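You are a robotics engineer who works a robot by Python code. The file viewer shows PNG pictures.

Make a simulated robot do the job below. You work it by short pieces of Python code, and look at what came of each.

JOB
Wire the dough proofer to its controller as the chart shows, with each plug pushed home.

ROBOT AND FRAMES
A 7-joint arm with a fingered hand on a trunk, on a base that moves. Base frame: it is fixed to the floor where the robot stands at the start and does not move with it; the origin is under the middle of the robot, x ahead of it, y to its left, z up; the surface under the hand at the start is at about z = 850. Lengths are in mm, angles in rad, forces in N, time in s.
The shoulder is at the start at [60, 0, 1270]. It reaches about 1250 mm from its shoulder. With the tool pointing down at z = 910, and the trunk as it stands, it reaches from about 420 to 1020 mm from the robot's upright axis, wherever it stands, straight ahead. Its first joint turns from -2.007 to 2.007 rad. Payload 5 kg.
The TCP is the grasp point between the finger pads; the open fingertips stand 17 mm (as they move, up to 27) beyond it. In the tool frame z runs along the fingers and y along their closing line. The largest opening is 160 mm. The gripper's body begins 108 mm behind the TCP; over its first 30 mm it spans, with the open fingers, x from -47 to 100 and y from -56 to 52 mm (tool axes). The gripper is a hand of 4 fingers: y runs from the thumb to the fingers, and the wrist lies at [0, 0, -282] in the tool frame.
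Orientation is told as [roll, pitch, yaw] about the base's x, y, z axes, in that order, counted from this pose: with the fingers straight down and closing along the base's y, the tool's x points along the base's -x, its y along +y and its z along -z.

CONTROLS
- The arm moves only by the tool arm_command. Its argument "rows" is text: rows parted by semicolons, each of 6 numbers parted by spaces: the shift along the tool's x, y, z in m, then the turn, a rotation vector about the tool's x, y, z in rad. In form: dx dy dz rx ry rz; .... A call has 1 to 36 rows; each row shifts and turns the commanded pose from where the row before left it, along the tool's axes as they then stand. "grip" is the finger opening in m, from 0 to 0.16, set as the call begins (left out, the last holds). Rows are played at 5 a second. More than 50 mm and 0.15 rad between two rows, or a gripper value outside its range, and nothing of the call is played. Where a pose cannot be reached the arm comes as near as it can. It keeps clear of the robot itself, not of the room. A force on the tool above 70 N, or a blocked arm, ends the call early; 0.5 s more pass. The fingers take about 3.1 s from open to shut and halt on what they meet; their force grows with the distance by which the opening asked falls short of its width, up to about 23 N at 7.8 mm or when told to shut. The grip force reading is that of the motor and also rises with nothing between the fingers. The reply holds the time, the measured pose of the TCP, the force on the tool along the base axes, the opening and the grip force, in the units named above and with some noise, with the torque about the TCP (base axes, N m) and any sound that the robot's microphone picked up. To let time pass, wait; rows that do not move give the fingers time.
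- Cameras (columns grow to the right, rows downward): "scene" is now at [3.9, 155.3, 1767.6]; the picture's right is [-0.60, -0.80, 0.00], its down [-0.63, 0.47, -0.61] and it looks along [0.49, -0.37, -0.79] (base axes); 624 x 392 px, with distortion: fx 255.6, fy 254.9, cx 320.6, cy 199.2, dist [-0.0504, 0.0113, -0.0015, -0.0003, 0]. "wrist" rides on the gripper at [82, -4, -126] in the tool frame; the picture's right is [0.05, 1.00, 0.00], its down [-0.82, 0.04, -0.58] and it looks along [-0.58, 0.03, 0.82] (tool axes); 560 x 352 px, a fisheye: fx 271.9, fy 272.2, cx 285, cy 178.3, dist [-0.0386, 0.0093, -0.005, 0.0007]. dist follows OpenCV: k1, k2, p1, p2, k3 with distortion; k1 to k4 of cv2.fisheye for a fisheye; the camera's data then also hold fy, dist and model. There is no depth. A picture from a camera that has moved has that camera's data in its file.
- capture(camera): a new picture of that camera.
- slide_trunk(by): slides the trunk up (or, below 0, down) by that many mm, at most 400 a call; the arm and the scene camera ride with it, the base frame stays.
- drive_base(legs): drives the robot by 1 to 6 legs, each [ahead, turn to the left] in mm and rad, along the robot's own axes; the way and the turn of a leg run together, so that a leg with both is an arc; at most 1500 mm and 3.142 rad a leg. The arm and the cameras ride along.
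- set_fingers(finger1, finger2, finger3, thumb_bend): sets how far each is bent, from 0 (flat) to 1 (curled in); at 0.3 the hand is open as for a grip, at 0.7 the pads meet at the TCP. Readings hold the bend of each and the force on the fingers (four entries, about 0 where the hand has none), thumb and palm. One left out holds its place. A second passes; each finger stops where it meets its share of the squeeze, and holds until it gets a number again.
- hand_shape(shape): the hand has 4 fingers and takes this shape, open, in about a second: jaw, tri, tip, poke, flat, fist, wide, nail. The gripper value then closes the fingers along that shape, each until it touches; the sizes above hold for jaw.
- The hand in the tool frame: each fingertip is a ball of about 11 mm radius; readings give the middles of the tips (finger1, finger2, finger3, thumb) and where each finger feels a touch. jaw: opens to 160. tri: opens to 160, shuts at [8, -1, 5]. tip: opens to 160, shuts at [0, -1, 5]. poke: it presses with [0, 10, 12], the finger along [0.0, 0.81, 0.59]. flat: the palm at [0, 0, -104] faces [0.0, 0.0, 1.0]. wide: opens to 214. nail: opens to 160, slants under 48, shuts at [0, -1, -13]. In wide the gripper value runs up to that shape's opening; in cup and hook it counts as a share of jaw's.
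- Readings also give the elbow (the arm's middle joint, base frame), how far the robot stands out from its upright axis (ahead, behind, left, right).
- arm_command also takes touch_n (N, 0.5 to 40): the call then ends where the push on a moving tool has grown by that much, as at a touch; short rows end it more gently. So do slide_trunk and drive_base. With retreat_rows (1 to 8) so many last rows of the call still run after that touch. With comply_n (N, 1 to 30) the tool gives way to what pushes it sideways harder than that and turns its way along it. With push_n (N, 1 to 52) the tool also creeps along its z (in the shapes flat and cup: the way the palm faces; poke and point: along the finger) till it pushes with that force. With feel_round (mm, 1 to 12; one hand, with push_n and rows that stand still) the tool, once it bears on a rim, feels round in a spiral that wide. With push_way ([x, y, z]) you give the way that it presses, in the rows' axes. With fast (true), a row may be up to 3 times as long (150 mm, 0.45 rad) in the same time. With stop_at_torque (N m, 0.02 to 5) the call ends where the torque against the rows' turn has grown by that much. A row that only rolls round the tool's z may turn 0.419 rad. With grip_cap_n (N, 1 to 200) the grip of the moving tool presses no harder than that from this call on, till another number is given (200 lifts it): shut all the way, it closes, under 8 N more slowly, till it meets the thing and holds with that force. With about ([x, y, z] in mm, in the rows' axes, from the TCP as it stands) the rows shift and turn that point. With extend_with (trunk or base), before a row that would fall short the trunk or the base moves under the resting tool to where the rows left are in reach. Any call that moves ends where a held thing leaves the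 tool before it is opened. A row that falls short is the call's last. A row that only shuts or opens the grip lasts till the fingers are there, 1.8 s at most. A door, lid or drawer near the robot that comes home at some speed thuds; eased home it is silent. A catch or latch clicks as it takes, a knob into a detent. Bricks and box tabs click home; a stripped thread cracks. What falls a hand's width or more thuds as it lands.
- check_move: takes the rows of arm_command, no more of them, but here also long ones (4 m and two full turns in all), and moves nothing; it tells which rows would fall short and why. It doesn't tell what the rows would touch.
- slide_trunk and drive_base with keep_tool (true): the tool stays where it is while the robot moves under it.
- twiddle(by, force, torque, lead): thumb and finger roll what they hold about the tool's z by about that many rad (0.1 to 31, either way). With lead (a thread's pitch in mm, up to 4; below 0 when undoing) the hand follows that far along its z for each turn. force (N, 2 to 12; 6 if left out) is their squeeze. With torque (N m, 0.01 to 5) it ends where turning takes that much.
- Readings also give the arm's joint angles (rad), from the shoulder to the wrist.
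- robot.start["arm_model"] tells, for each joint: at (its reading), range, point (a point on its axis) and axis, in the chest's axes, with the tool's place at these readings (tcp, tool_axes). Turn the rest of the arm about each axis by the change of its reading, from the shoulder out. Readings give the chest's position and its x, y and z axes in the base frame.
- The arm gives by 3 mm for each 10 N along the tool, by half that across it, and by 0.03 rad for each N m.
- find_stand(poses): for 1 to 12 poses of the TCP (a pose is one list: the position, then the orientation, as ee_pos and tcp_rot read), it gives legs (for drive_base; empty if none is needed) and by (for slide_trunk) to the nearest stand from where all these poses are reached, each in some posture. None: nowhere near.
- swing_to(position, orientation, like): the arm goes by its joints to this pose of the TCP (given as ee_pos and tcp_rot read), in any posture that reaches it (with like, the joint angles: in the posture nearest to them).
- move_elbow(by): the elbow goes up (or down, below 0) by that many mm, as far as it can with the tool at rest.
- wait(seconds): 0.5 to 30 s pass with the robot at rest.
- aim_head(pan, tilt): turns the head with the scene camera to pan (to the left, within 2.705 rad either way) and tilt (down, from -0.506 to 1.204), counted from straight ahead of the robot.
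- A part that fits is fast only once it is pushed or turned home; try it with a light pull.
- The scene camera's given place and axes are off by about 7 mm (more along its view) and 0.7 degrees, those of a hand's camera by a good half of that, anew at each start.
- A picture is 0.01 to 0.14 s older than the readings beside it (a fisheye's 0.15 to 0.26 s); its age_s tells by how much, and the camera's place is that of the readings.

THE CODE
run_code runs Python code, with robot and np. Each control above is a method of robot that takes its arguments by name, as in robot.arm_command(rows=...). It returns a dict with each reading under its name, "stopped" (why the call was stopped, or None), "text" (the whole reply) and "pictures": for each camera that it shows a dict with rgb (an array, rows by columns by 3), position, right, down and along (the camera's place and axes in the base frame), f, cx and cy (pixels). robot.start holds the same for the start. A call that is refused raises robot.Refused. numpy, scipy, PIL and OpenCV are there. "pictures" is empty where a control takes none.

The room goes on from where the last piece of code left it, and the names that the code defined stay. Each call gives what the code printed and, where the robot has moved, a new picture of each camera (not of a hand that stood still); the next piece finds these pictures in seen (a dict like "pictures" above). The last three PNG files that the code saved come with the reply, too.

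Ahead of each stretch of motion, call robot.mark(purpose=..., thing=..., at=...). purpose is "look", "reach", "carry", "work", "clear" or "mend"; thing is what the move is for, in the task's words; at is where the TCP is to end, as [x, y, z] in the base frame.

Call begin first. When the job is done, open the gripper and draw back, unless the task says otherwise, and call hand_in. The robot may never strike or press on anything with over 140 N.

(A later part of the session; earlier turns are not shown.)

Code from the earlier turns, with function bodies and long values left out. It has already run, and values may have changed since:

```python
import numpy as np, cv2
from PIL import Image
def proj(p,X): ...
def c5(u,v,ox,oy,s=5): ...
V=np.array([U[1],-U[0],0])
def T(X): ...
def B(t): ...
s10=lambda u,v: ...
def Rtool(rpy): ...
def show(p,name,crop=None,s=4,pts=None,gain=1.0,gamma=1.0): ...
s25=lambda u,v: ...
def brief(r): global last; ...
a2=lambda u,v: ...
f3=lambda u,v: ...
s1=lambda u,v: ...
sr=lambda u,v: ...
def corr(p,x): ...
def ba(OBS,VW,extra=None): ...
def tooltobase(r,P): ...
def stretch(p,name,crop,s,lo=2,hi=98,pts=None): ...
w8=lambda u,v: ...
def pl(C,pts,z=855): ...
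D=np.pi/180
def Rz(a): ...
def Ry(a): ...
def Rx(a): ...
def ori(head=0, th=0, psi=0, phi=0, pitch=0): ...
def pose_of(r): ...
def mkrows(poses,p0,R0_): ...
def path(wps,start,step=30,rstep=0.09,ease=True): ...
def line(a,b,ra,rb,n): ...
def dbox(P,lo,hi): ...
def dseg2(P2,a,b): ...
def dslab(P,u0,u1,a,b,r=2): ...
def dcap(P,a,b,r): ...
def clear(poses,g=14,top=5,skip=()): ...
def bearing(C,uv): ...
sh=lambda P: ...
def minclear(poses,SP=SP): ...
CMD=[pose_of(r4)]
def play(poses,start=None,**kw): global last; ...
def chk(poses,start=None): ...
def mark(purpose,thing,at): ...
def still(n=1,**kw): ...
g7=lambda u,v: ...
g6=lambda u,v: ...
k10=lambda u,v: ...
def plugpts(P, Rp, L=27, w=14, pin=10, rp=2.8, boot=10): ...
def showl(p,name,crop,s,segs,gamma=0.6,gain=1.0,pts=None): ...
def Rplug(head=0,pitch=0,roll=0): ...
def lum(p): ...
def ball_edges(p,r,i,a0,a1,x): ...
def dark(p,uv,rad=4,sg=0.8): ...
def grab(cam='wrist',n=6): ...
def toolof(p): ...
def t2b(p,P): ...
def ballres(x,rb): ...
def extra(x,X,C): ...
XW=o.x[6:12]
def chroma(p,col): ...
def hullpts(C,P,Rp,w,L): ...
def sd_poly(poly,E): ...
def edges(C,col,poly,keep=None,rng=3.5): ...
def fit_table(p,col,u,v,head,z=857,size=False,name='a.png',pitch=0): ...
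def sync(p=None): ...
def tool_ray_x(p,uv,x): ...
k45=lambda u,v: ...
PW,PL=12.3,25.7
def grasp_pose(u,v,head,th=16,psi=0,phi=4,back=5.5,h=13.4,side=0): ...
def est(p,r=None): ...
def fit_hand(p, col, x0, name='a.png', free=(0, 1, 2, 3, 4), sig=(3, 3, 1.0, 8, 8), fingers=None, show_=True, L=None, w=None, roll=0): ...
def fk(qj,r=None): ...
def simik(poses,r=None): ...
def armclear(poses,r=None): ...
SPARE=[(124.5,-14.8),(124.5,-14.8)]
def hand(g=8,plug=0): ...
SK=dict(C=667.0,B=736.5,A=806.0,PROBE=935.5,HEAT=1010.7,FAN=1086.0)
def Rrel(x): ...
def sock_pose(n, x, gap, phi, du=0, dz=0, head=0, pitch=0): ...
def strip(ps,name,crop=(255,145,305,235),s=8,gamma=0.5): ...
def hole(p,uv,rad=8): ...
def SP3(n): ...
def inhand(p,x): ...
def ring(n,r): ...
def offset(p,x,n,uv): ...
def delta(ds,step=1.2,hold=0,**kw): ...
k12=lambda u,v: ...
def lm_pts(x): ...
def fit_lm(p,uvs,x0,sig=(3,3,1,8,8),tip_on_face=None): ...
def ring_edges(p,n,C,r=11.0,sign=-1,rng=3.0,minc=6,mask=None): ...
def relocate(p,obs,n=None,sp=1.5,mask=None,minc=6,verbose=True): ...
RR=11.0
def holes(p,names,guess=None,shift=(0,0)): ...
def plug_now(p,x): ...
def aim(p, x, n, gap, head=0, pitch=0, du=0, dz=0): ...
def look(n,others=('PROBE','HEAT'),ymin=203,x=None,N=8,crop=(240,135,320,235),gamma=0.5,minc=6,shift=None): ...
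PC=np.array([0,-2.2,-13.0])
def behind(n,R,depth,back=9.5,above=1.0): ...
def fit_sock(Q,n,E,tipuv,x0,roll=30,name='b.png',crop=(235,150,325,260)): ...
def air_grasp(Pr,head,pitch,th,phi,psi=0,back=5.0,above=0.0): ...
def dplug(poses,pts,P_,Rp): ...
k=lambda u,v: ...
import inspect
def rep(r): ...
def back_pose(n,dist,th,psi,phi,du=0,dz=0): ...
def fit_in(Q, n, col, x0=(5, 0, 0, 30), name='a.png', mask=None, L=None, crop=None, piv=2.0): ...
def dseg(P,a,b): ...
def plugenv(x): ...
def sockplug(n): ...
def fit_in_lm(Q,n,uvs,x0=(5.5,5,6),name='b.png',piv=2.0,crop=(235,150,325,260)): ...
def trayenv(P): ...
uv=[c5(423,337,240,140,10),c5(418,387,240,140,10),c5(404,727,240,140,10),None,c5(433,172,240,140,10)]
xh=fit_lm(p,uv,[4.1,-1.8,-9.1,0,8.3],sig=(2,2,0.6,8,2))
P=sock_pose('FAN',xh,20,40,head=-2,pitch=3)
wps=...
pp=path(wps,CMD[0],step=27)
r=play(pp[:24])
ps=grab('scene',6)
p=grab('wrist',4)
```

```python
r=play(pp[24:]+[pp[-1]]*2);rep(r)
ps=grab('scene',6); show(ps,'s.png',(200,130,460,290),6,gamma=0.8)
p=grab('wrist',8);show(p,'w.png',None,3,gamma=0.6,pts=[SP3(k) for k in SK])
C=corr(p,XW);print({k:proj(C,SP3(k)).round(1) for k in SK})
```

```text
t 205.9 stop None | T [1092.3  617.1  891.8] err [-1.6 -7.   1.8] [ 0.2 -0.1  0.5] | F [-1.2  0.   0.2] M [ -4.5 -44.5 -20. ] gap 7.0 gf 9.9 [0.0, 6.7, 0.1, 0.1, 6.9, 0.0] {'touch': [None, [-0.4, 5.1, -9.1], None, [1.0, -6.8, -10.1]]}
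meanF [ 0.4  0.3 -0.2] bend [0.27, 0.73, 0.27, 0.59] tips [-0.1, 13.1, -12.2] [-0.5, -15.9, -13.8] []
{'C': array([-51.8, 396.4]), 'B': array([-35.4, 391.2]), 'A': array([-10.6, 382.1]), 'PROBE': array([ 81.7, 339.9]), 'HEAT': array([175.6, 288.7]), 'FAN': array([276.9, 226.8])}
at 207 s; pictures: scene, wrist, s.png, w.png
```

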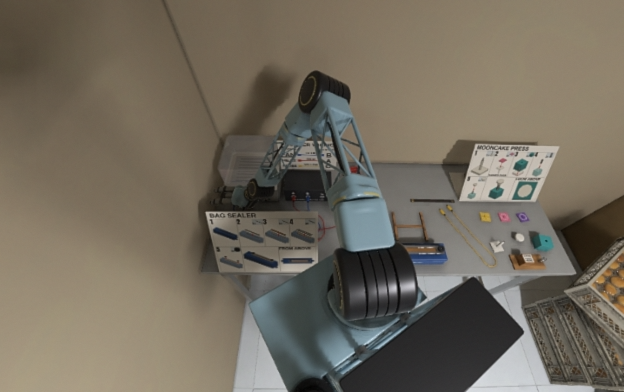

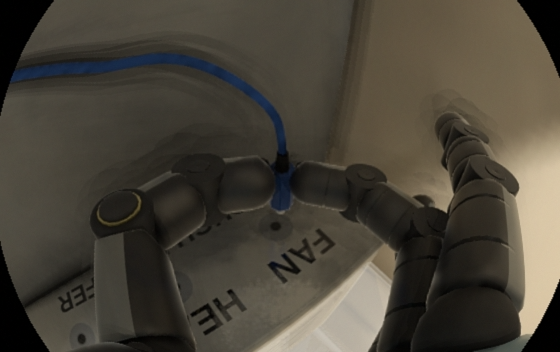

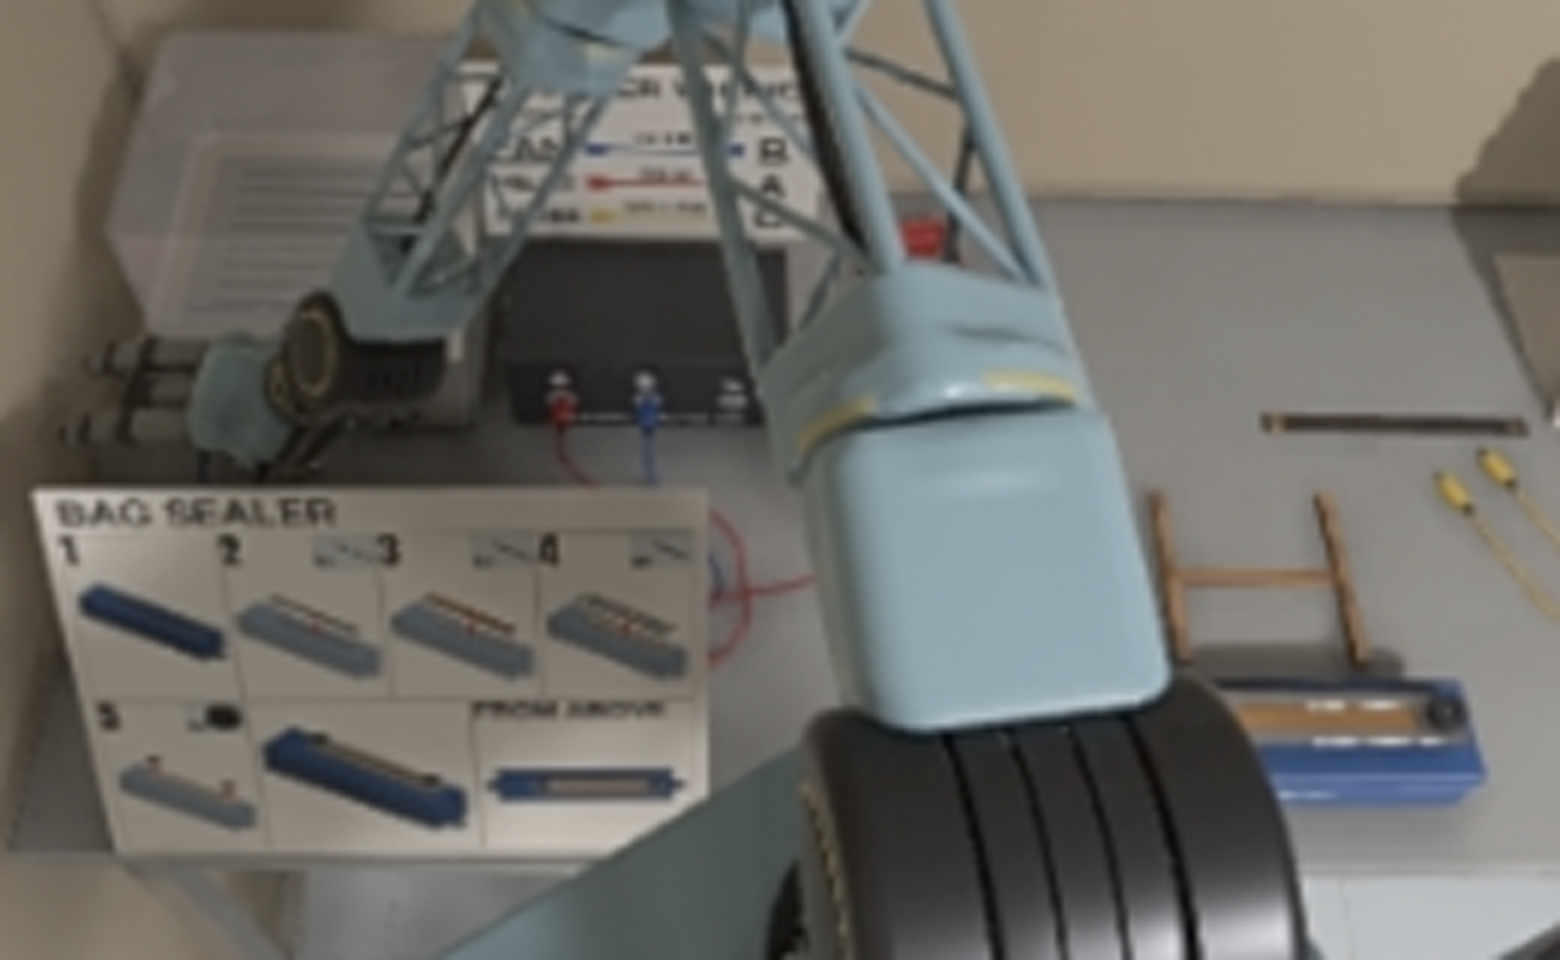

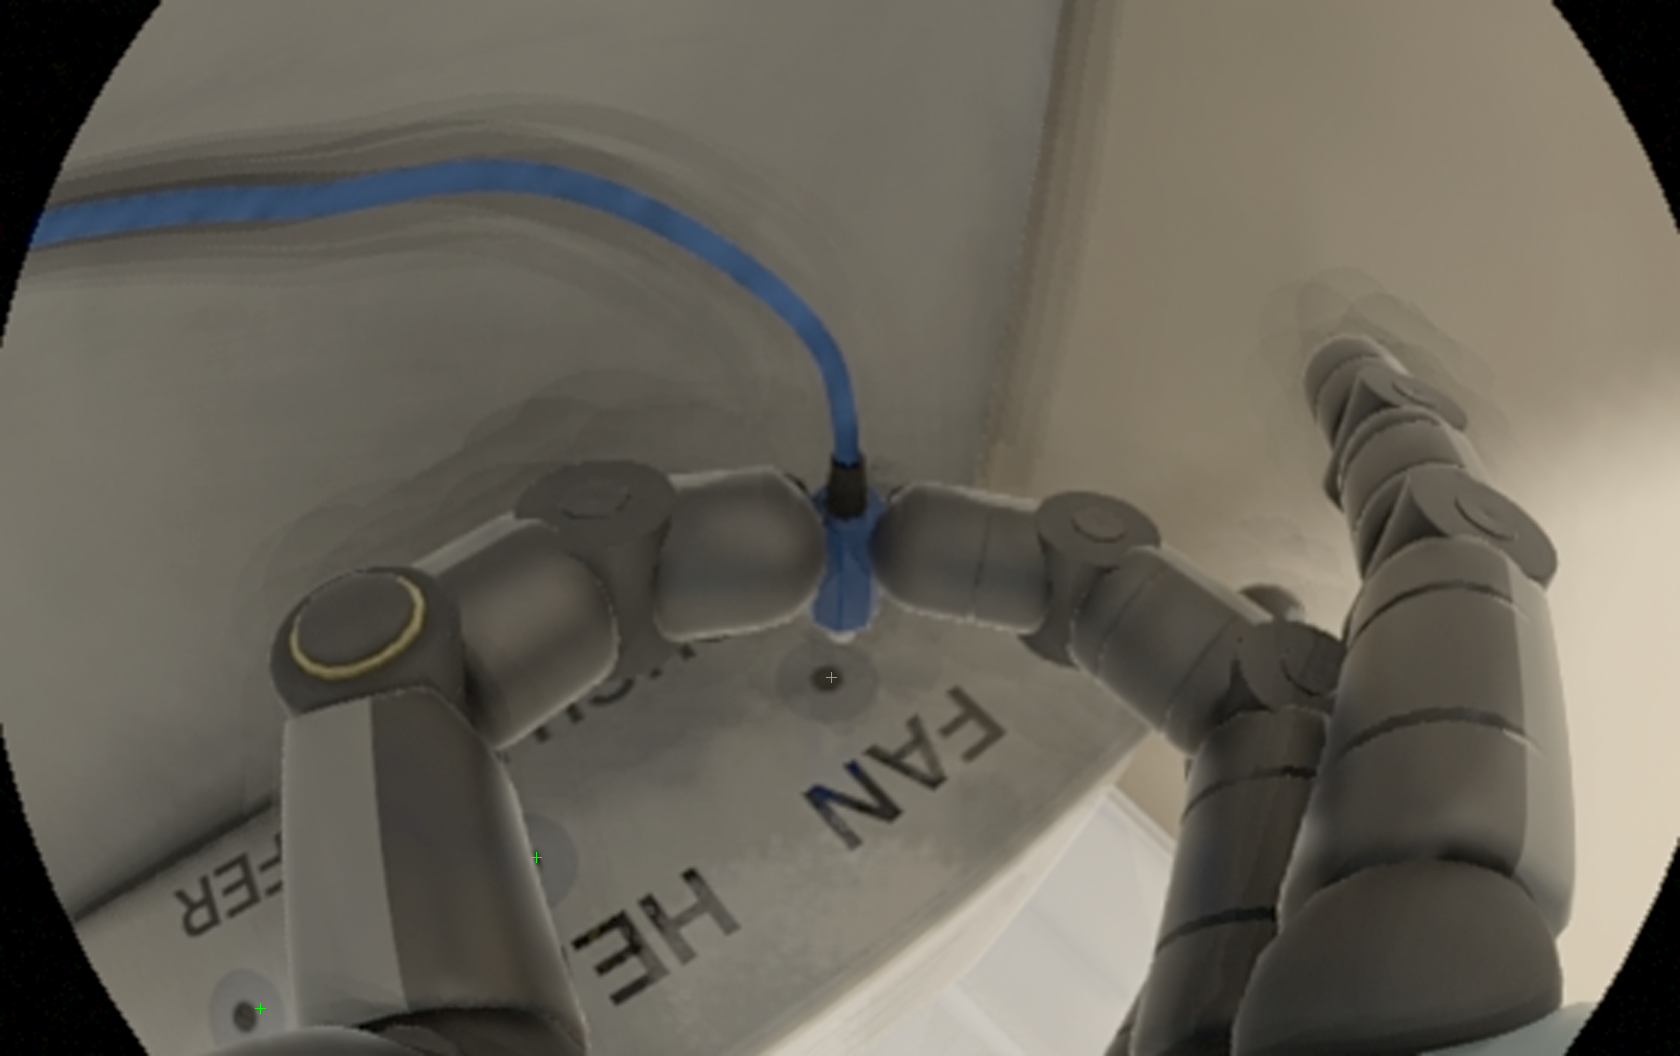

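```python
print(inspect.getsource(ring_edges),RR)
def look2(n,others,N=6,crop=(240,140,320,245),gamma=0.6,gain=1.3,x=None):
    p=grab('wrist',N)
    ob={k:(v,0.4) for k,v in holes(p,others).items()}
    Q=relocate(p,ob,None);x=xh if x is None else x
    tip,Rp=plug_now(Q,x);ax=T(Rp[:,0]);print('hole-tip',T(SP3(n)-tip),'axis head %.1f pitch %.1f'%(ax[0]/D,ax[2]/D),'tool',T(toolof(Q)[0]))
    showl(corr(Q,XW),'a.png',np.array(crop),10,plugpts(*inhand(Q,x),L=PL,w=PW,rp=2.0)+[ring(n,3.2),ring(n,11)],gamma=gamma,gain=gain)
    show(p,'b.png',crop,10,gamma=gamma,gain=gain)
    Image.fromarray(np.hstack([np.array(Image.open(f)) for f in ('a.png','b.png')])).save('a.png');import os;os.remove('b.png')
    return Q
Q=look2('FAN',('FAN','PROBE'),gain=1.8,gamma=0.8)
```

```text
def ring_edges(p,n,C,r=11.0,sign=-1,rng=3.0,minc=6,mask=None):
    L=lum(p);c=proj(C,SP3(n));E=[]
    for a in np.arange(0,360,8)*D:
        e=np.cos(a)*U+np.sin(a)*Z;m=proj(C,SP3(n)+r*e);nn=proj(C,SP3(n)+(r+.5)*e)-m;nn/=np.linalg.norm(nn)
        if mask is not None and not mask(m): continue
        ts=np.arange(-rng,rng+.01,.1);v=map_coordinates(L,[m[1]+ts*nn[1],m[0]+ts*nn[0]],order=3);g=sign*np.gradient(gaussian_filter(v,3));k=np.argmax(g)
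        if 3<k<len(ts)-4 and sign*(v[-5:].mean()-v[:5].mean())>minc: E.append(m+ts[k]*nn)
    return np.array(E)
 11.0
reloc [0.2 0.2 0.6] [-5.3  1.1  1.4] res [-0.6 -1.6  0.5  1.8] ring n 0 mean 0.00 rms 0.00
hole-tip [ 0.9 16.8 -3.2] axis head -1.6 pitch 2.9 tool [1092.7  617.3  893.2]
at 207 s; pictures: a.png
```

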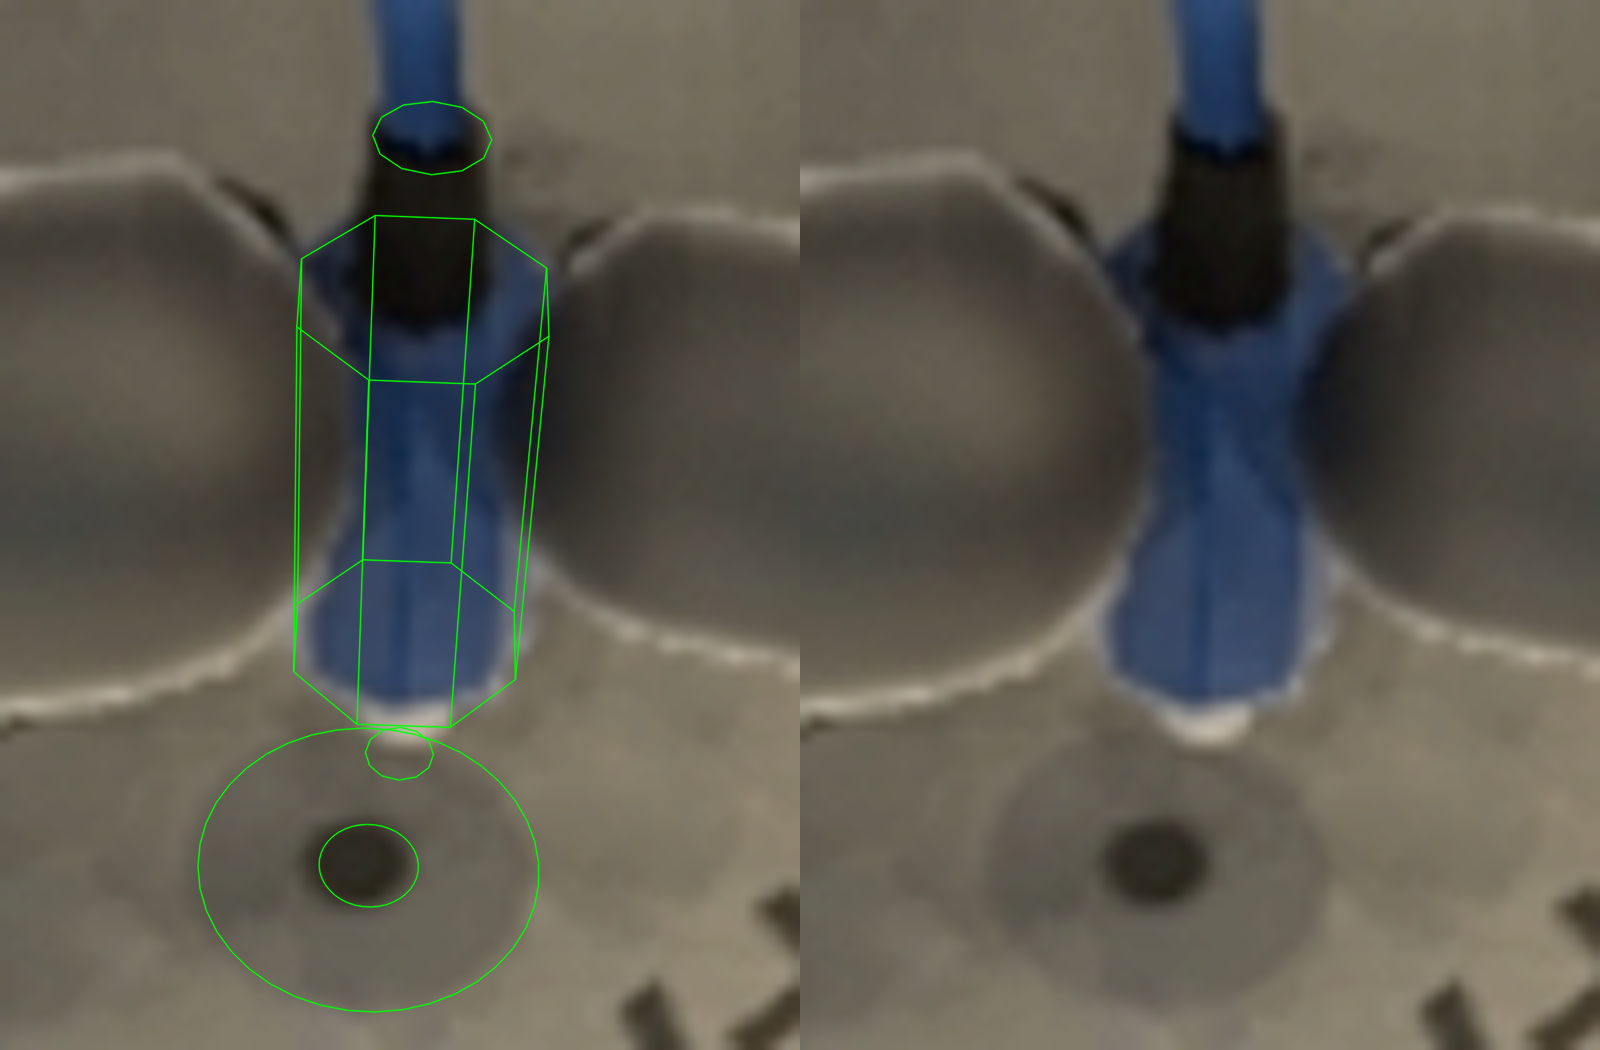

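```python
def holes(p,names,guess=None,shift=(0,0)):
    C=corr(p,XW);o={}
    for n in names:
        d=dark(p,proj(C,SP3(n))+shift,5);sc=272/np.linalg.norm(SP3(n)-C['position'])
        o[n]=hole(p,d,rad=int(round(3.2*sc+4)))
    return o
Q=look2('FAN',('FAN','PROBE'),gain=1.8,gamma=0.8)
uv=[c5(422,331,240,140,10),c5(421,378,240,140,10),c5(410,713,240,140,10),None,c5(430,156,240,140,10)]
xh=fit_lm(Q,uv,[4.6,-2.0,-8.5,-1,8.1],sig=(1.5,2,0.6,8,2))
tip,Rp=plug_now(Q,xh);print('hole-tip',T(SP3('FAN')-tip),T(Rp[:,0])/D)
CMD[0]=toolof(Q)
P=aim(Q,xh,'FAN',2.0,head=-1.5,pitch=3)
print(clear([(P[0]+7*V,P[1])],7,5))
pp=path([P],CMD[0],step=4,rstep=0.03)
r=play(pp+[pp[-1]]*2,touch_n=2.5)
Q=look2('FAN',('PROBE',),gain=1.8,gamma=0.8)
```

```text
reloc [ 0.3 -0.4  1.3] [ 0.3 -0.5 -0.2] res [ 0.3  0.2 -0.2 -0.1] ring n 0 mean 0.00 rms 0.00
hole-tip [ 0.6 17.4 -4.1] axis head -1.7 pitch 2.8 tool [1093.1  616.8  894.1]
lm [5.04, -2.07, -8.51, -1.25, 8.35] +- [0.4 0.1 0.6 0.6 0.8] res [ 0.1  0.3  0.1 -0.6 -0.1  0.1 -0.1  0.2]
hole-tip [-0.2 17.5 -3.8] [-1.  57.2  3.1]
['palm/prf 2@0', 'f3/prf 4@0', 'f3/hood 6@0', 'f1/wallL 12@0', 'th/table 14@0']
t 208.9 stop None | T [1090.6  633.3  888.6] err [-2.6  0.9 -1.8] [-0.1  0.5  0.2] | F [-0.2 -0.3 -0.3] M [-13.8  -3.1  10. ] gap 6.6 gf 9.6 [0.0, 6.3, 0.0, 0.1, 7.1, 0.1] {'touch': [None, [-0.5, 5.1, -7.7], None, [0.2, -7.1, -9.4]]}
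reloc [-0.8  0.2  2.7] [-0.4 -0.1 -0.2] res [-0.   0.2] ring n 0 mean 0.00 rms 0.00
hole-tip [0.4 2.9 0.7] axis head -1.4 pitch 3.0 tool [1092.8  631.5  889.7]
at 210 s; pictures: scene, wrist, a.png
```

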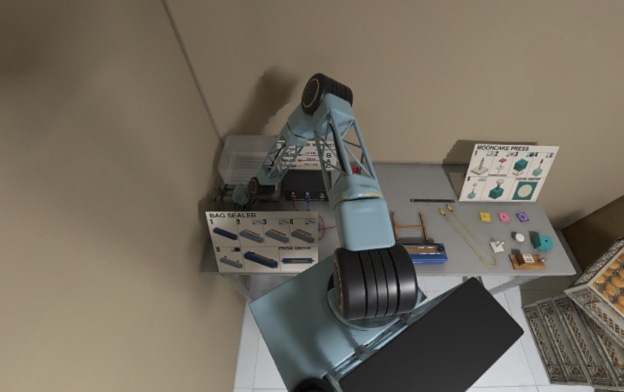

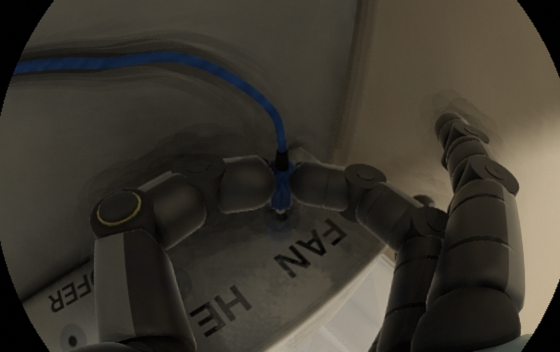

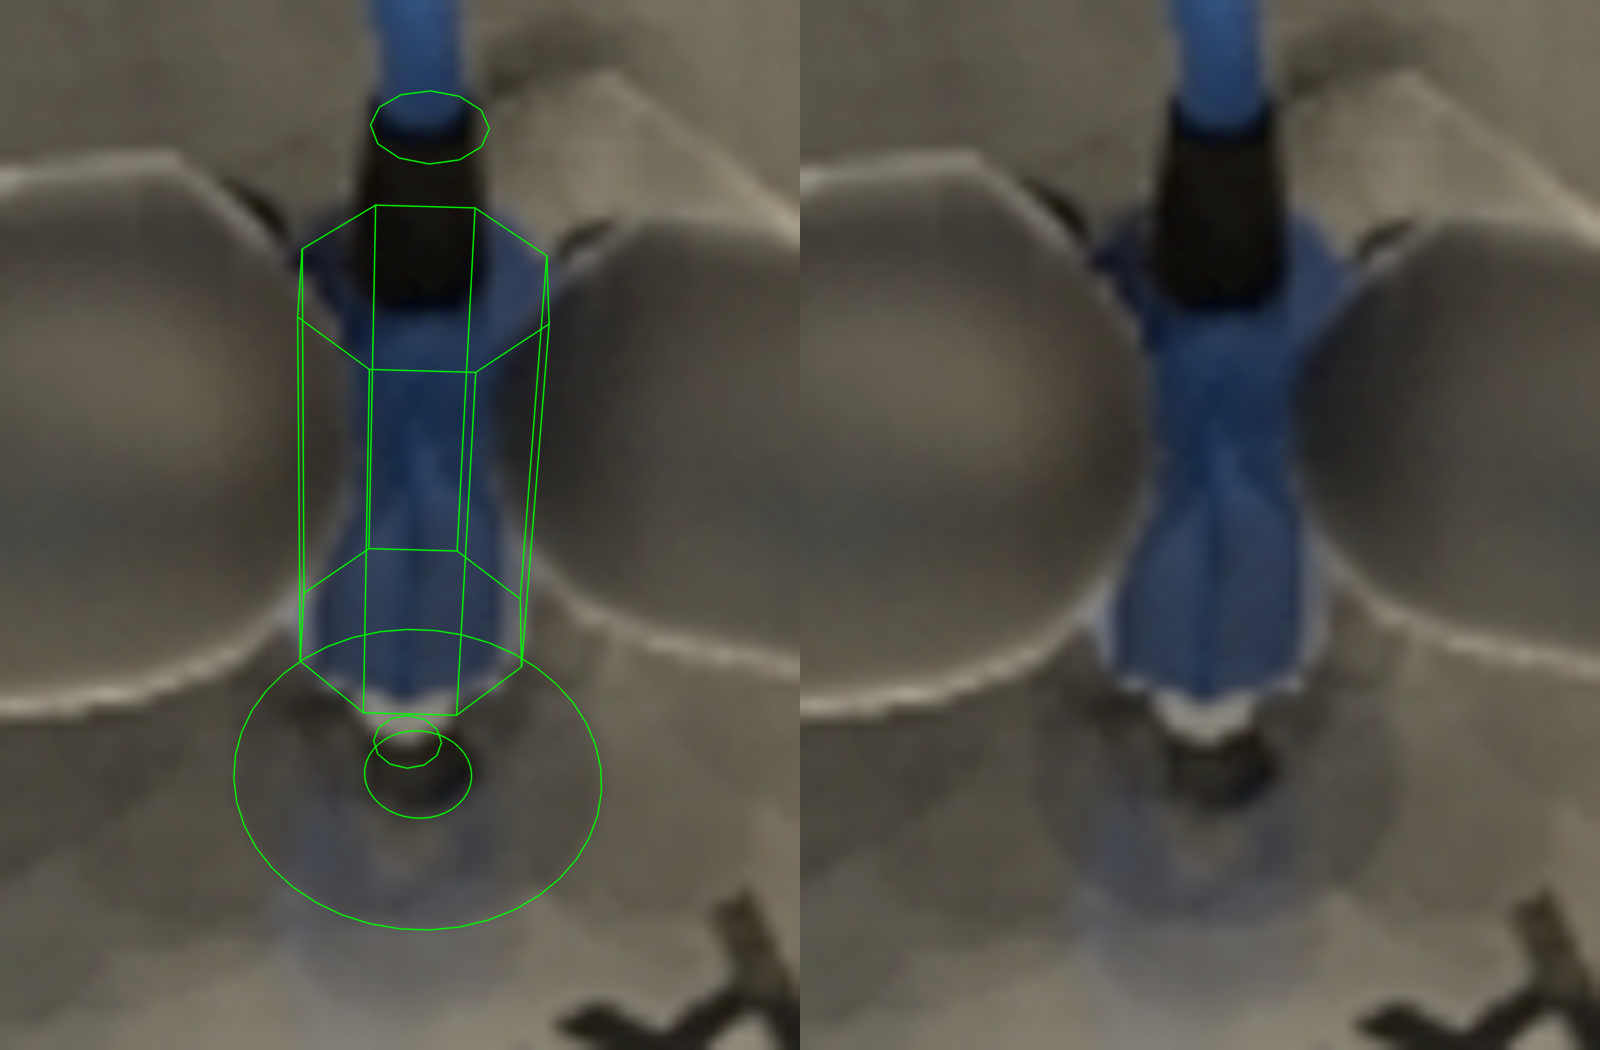

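```python
mark('work','blue plug into socket FAN',T(CMD[0][0])+[0,9,1.3])
r=delta([[0.1,1.8,1.3],[0,4,1.6],[-0.2,10,1.9]],step=1.6,hold=2,touch_n=4.5);rep(r)
p=grab('wrist',2);show(p,'w.png',(240,140,320,245),10,gamma=0.8,gain=1.8)
```

```text
t 211.9 stop stopped in row 7: the force on the tool changed by as much as was asked; the commanded pose now lies on the row's line, as far along as the tool got | T [1092.   637.   888.4] err [-1.  -5.3 -3.9] [-0.1  0.5  0.2] | F [-0.4 -1.8  0.5] M [-39.2  12.9  10. ] gap 5.3 gf 9.9 [0.0, 7.5, 0.0, 0.0, 8.3, 0.0] {'touch': [None, [-1.0, 4.8, -6.0], None, [0.0, -6.8, -6.2]]}
meanF None bend [0.27, 0.73, 0.27, 0.86] tips [-0.1, 13.1, -12.2] [-0.5, -15.9, -13.8] []
at 212 s; pictures: scene, wrist, w.png
```

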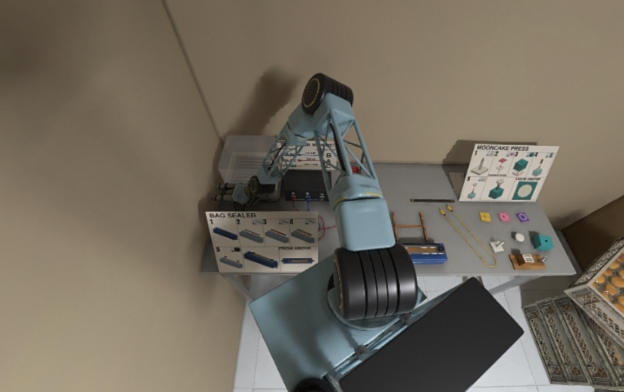

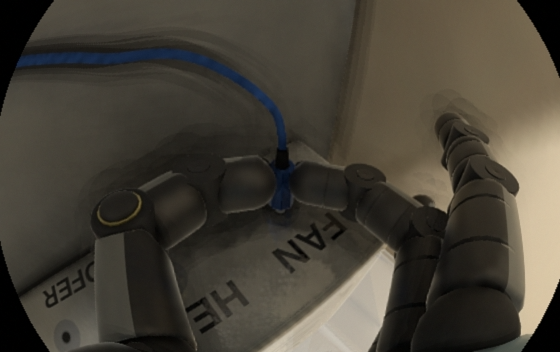

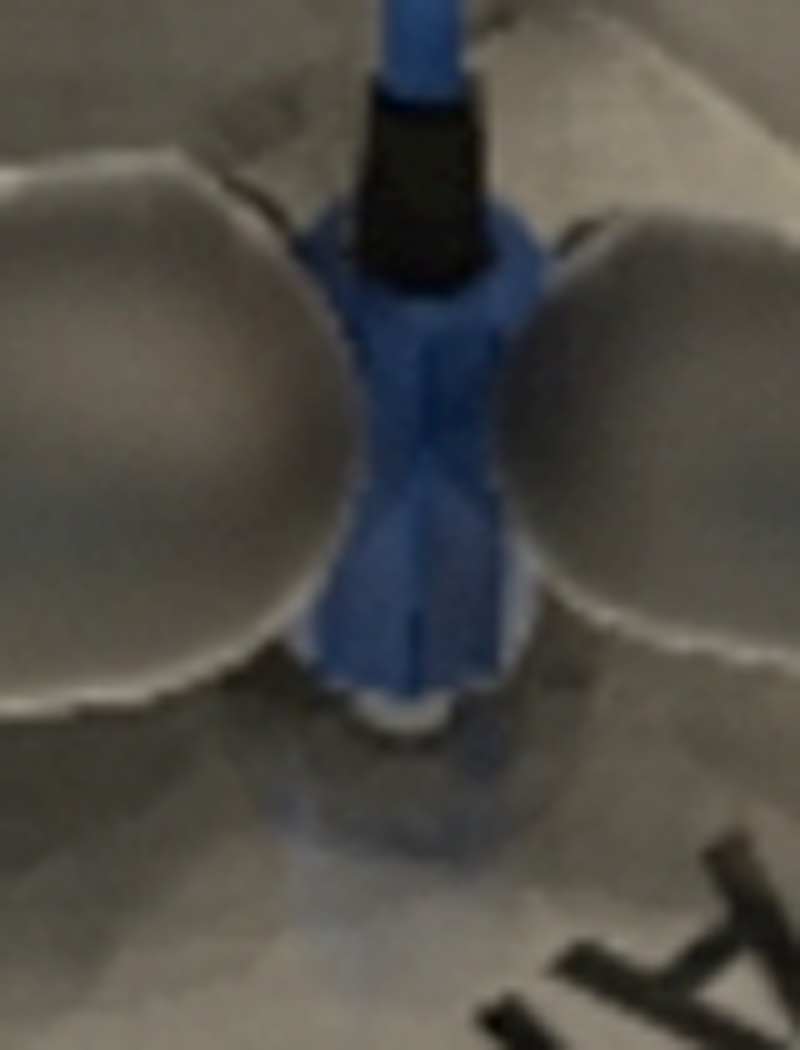

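```python
uv=[c5(423,294,240,140,10),c5(424,343,240,140,10),c5(412,697,240,140,10),None,c5(427,103,240,140,10)]
xh=fit_lm(p,uv,[5.3,-2.0,-6.8,-1,6],sig=(1.5,2,0.7,8,4))
Q=look2('FAN',('PROBE',),gain=2.2,gamma=0.9,N=8)
```

```text
lm [6.07, -2.12, -6.98, -1.6, 4.73] +- [0.5 0.1 0.7 0.6 0.9] res [ 0.   0.2 -0.2 -1.2  0.1  0.1  0.1  0.9]
reloc [-0.4  0.3  1.5] [-0.3 -0.1 -0. ] res [0.  0.1] ring n 0 mean 0.00 rms 0.00
hole-tip [ 1.1 -2.8 -0.5] axis head -3.5 pitch 6.1 tool [1092.3  638.1  890.4]
at 212 s; pictures: a.png
```

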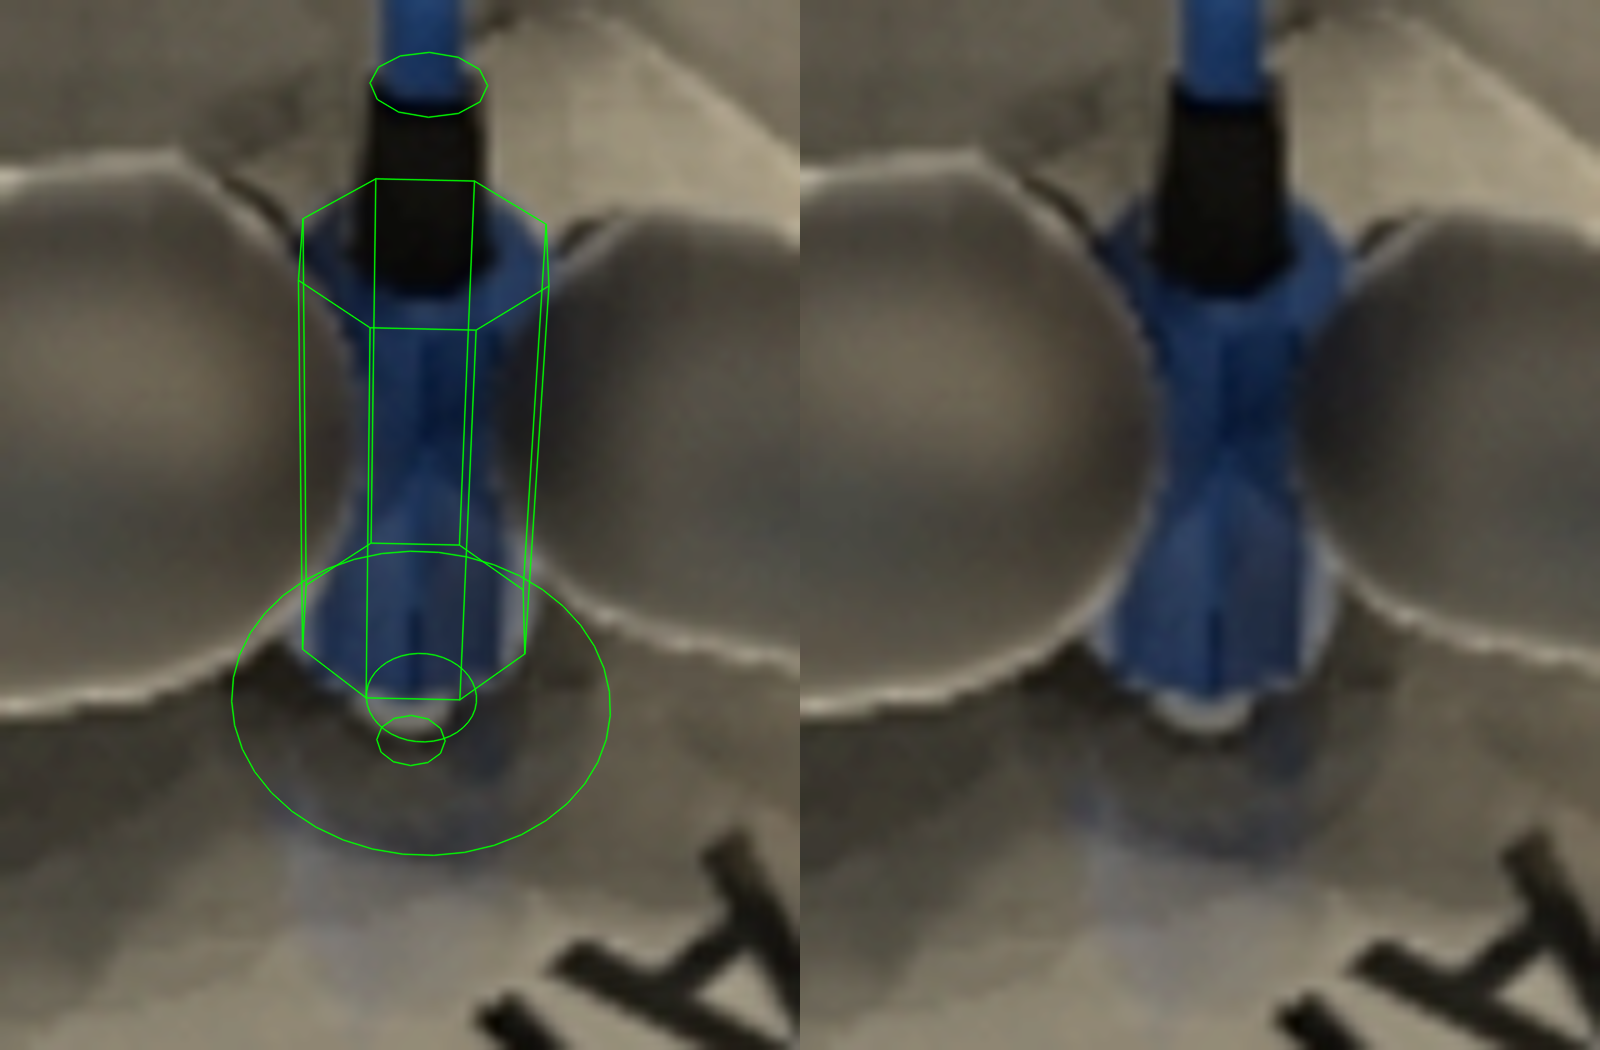

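```python
r=delta([[-1.2,1.2,1.6],[-1.6,5,2.1]],step=1.3,hold=1,touch_n=5);rep(r)
p=grab('wrist',3);show(p,'w.png',(240,140,320,245),10,gamma=0.9,gain=2.2)
```

```text
t 213.7 stop stopped in row 6: the force on the tool changed by as much as was asked; the commanded pose now lies on the row's line, as far along as the tool got | T [1091.4  639.1  892.6] err [ 1.  -2.9  2.1] [-0.1 -0.1 -0. ] | F [ 0.2 -0.6  0. ] M [-42.8 -67.6  70. ] gap 4.9 gf 9.9 [0.0, 7.6, 0.6, 0.0, 7.7, 0.0] {'touch': [None, [-1.0, 5.2, -5.1], [-40.9, 84.0, -28.4], [-0.9, -7.5, -4.1]]}
meanF None bend [0.27, 0.73, 0.27, 0.86] tips [-0.2, 13.0, -11.7] [-0.5, -15.9, -13.8] []
at 214 s; pictures: scene, wrist, w.png
```

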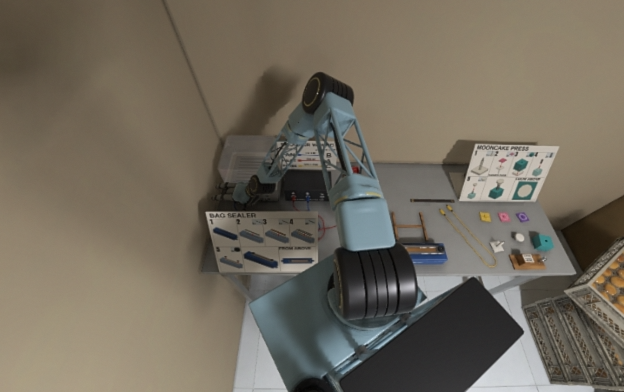

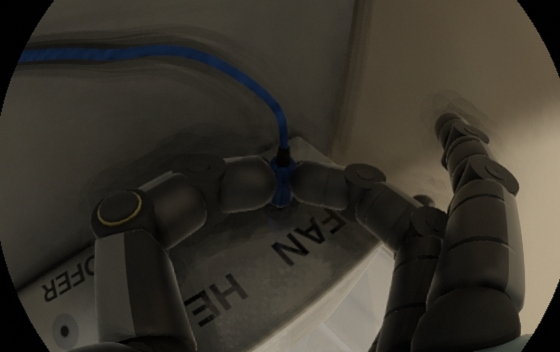

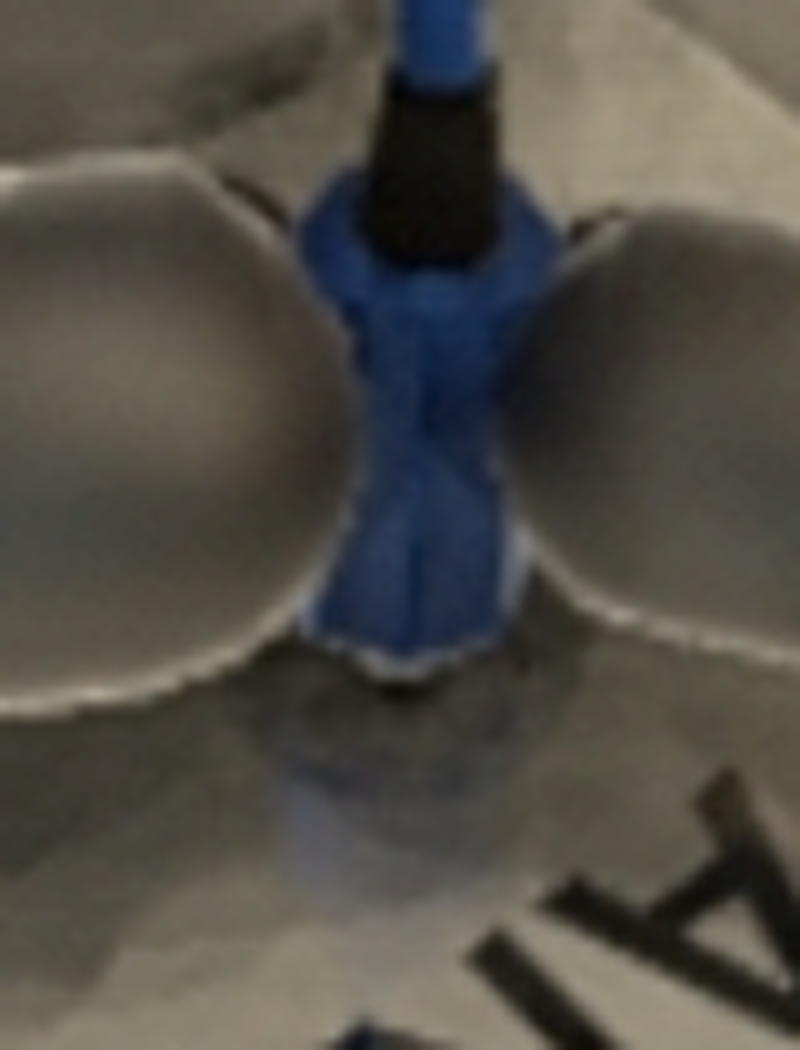

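```python
Q=look2('FAN',('PROBE',),gain=2.2,gamma=0.9,N=4)
CMD[0]=toolof(Q);print(T(t2b(Q,PC)))
SPARE[:]=[(126,-16),(126,-16)]
w=back_pose('FAN',41.5,12.5,1,42,du=-3,dz=-2.5)
q,R=CMD[0]
pp=path([(q+B([0.5,-9,-1]),R),w],CMD[0],step=4.5,rstep=0.04);print(len(pp),clear(pp,16,5))
mark('work','blue plug in socket FAN: fingertips behind its body',T(w[0]))
r=play([CMD[0]]*2+pp+[pp[-1]]*2,grip=0.017);rep(r)
Q=look2('FAN',('PROBE',),crop=(235,150,325,260),gain=2.2,gamma=0.9,N=8);print(T(t2b(Q,PC)))
```

```text
reloc [-0.1  0.5  1.2] [-0.3 -0.1  0. ] res [0.  0.1] ring n 0 mean 0.00 rms 0.00
hole-tip [ 2.4 -3.9 -3.1] axis head -3.4 pitch 6.2 tool [1090.9  639.1  892.9]
[1081.   636.5  901.2]
6 ['f1/wallL 4@2', 'th/table 5@5', 'palm/prf 5@0', 'f3/hood 11@0', 'f3/wallL 12@2']
t 216.6 stop None | T [1092.8  622.9  885.4] err [-0.4 -1.7 -0.8] [ 0.3  0.2 -0.2] | F [-0.6  0.3  0. ] M [-27.6  -6.2 -30. ] gap 16.7 gf 0.0 [0.0, 0.0, 0.0, 0.0, 0.0, 0.1] {}
meanF [ 0.1  0.4 -0.1] bend [0.01, 0.71, 0.01, 0.56] tips [-0.2, 18.8, -11.6] [-0.4, -21.8, -14.7] []
Traceback (most recent call last):
  File "code128", line 9, in <module>
    Q=look2('FAN',('PROBE',),crop=(235,150,325,260),gain=2.2,gamma=0.9,N=8);print(T(t2b(Q,PC)))
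  File "code123", line 4, in look2
    ob={k:(v,0.4) for k,v in holes(p,others).items()}
                             ~~~~~^^^^^^^^^^
  File "code124", line 4, in holes
    d=dark(p,proj(C,SP3(n))+shift,5);sc=272/np.linalg.norm(SP3(n)-C['position'])
  File "code28", line 24, in dark
    j,i=np.unravel_index(np.argmin(w),w.shape);u,v=max(u-rad,0)+i,v-rad+j
                         ~~~~~~~~~^^^
ValueError: attempt to get argmin of an empty sequence
at 217 s; pictures: scene, wrist, a.png
```

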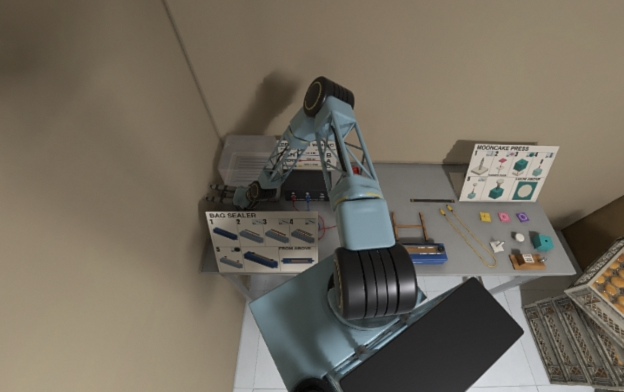

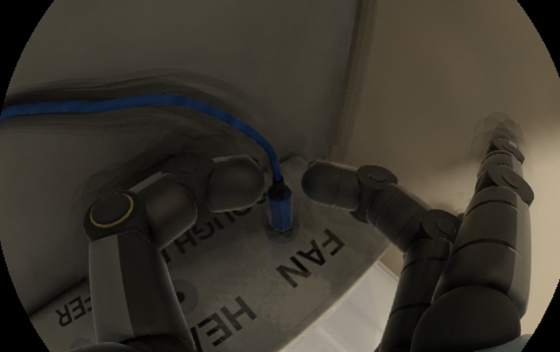

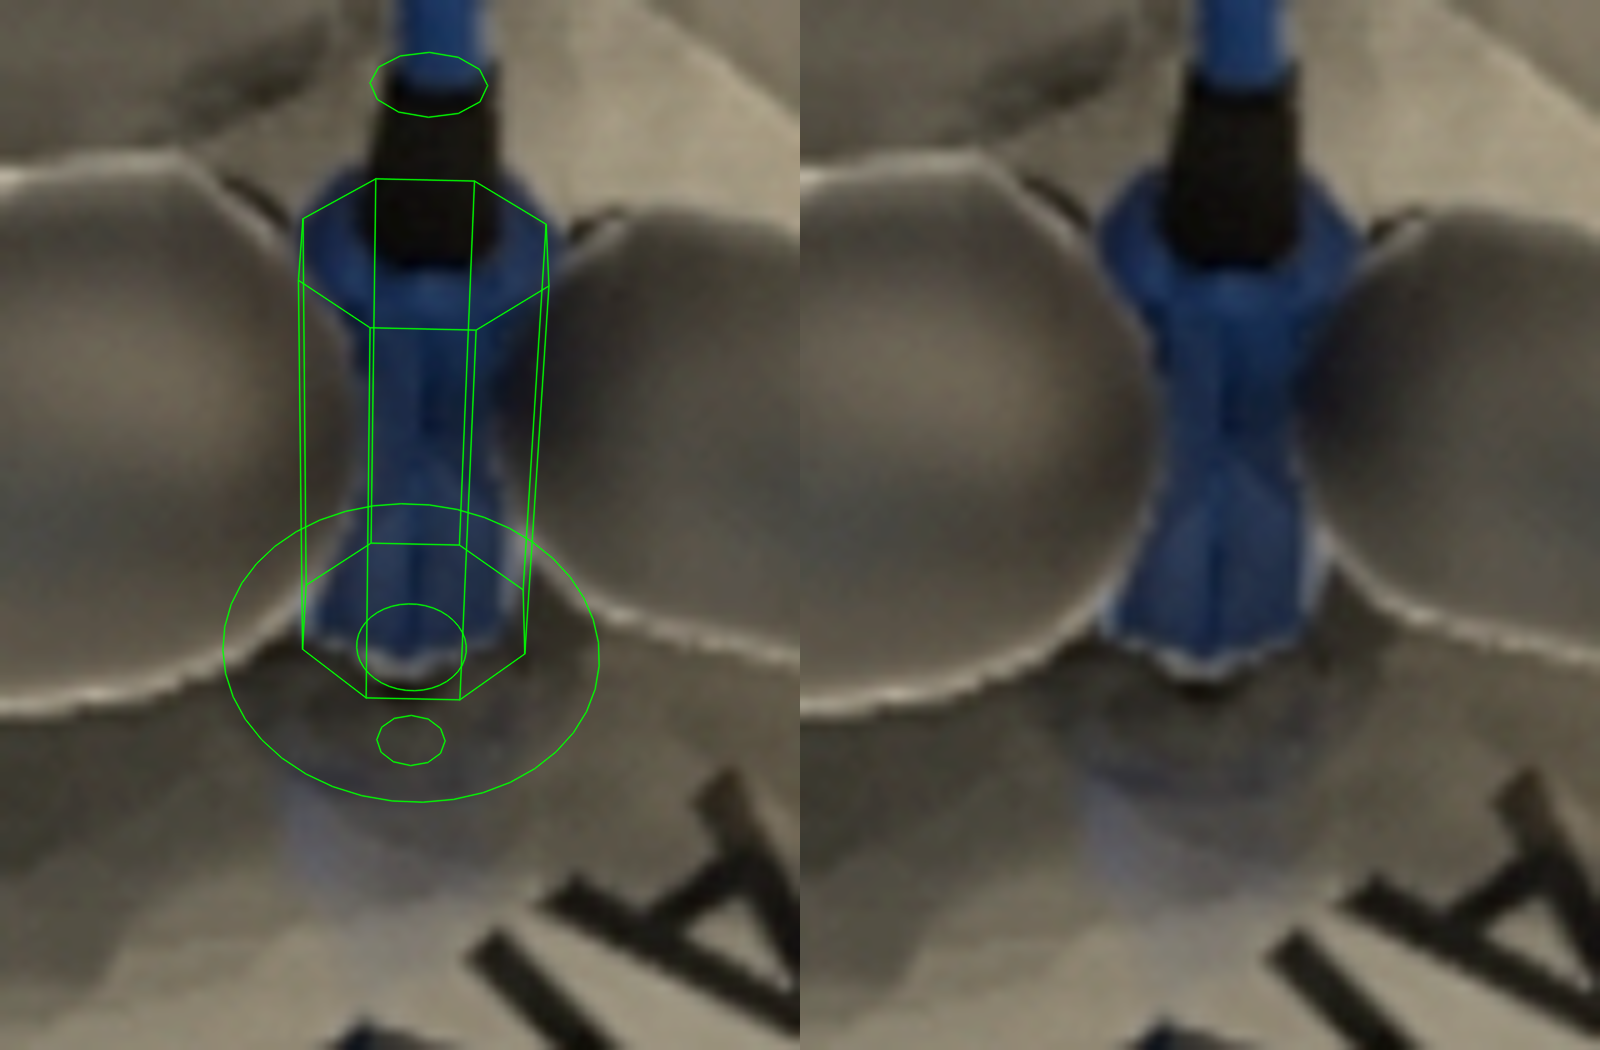

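```python
p=grab('wrist',10);C=corr(p,XW);print(proj(C,SP3('HEAT')),proj(C,SP3('FAN')))
showl(C,'a.png',np.array((235,150,325,260)),10,[ring('FAN',11)],gamma=0.9,gain=2.2)
showl(C,'b.png',np.array((155,270,215,325)),10,[ring('HEAT',11),ring('HEAT',3.2)],gamma=0.9,gain=2.2)
print(T(toolof(p)[0]),T(t2b(p,PC)))
```

```text
[181.2 301.5] [284.5 231.4]
[1094.1  622.7  884.1] [1083.9  619.9  892.1]
at 217 s; pictures: a.png, b.png
```

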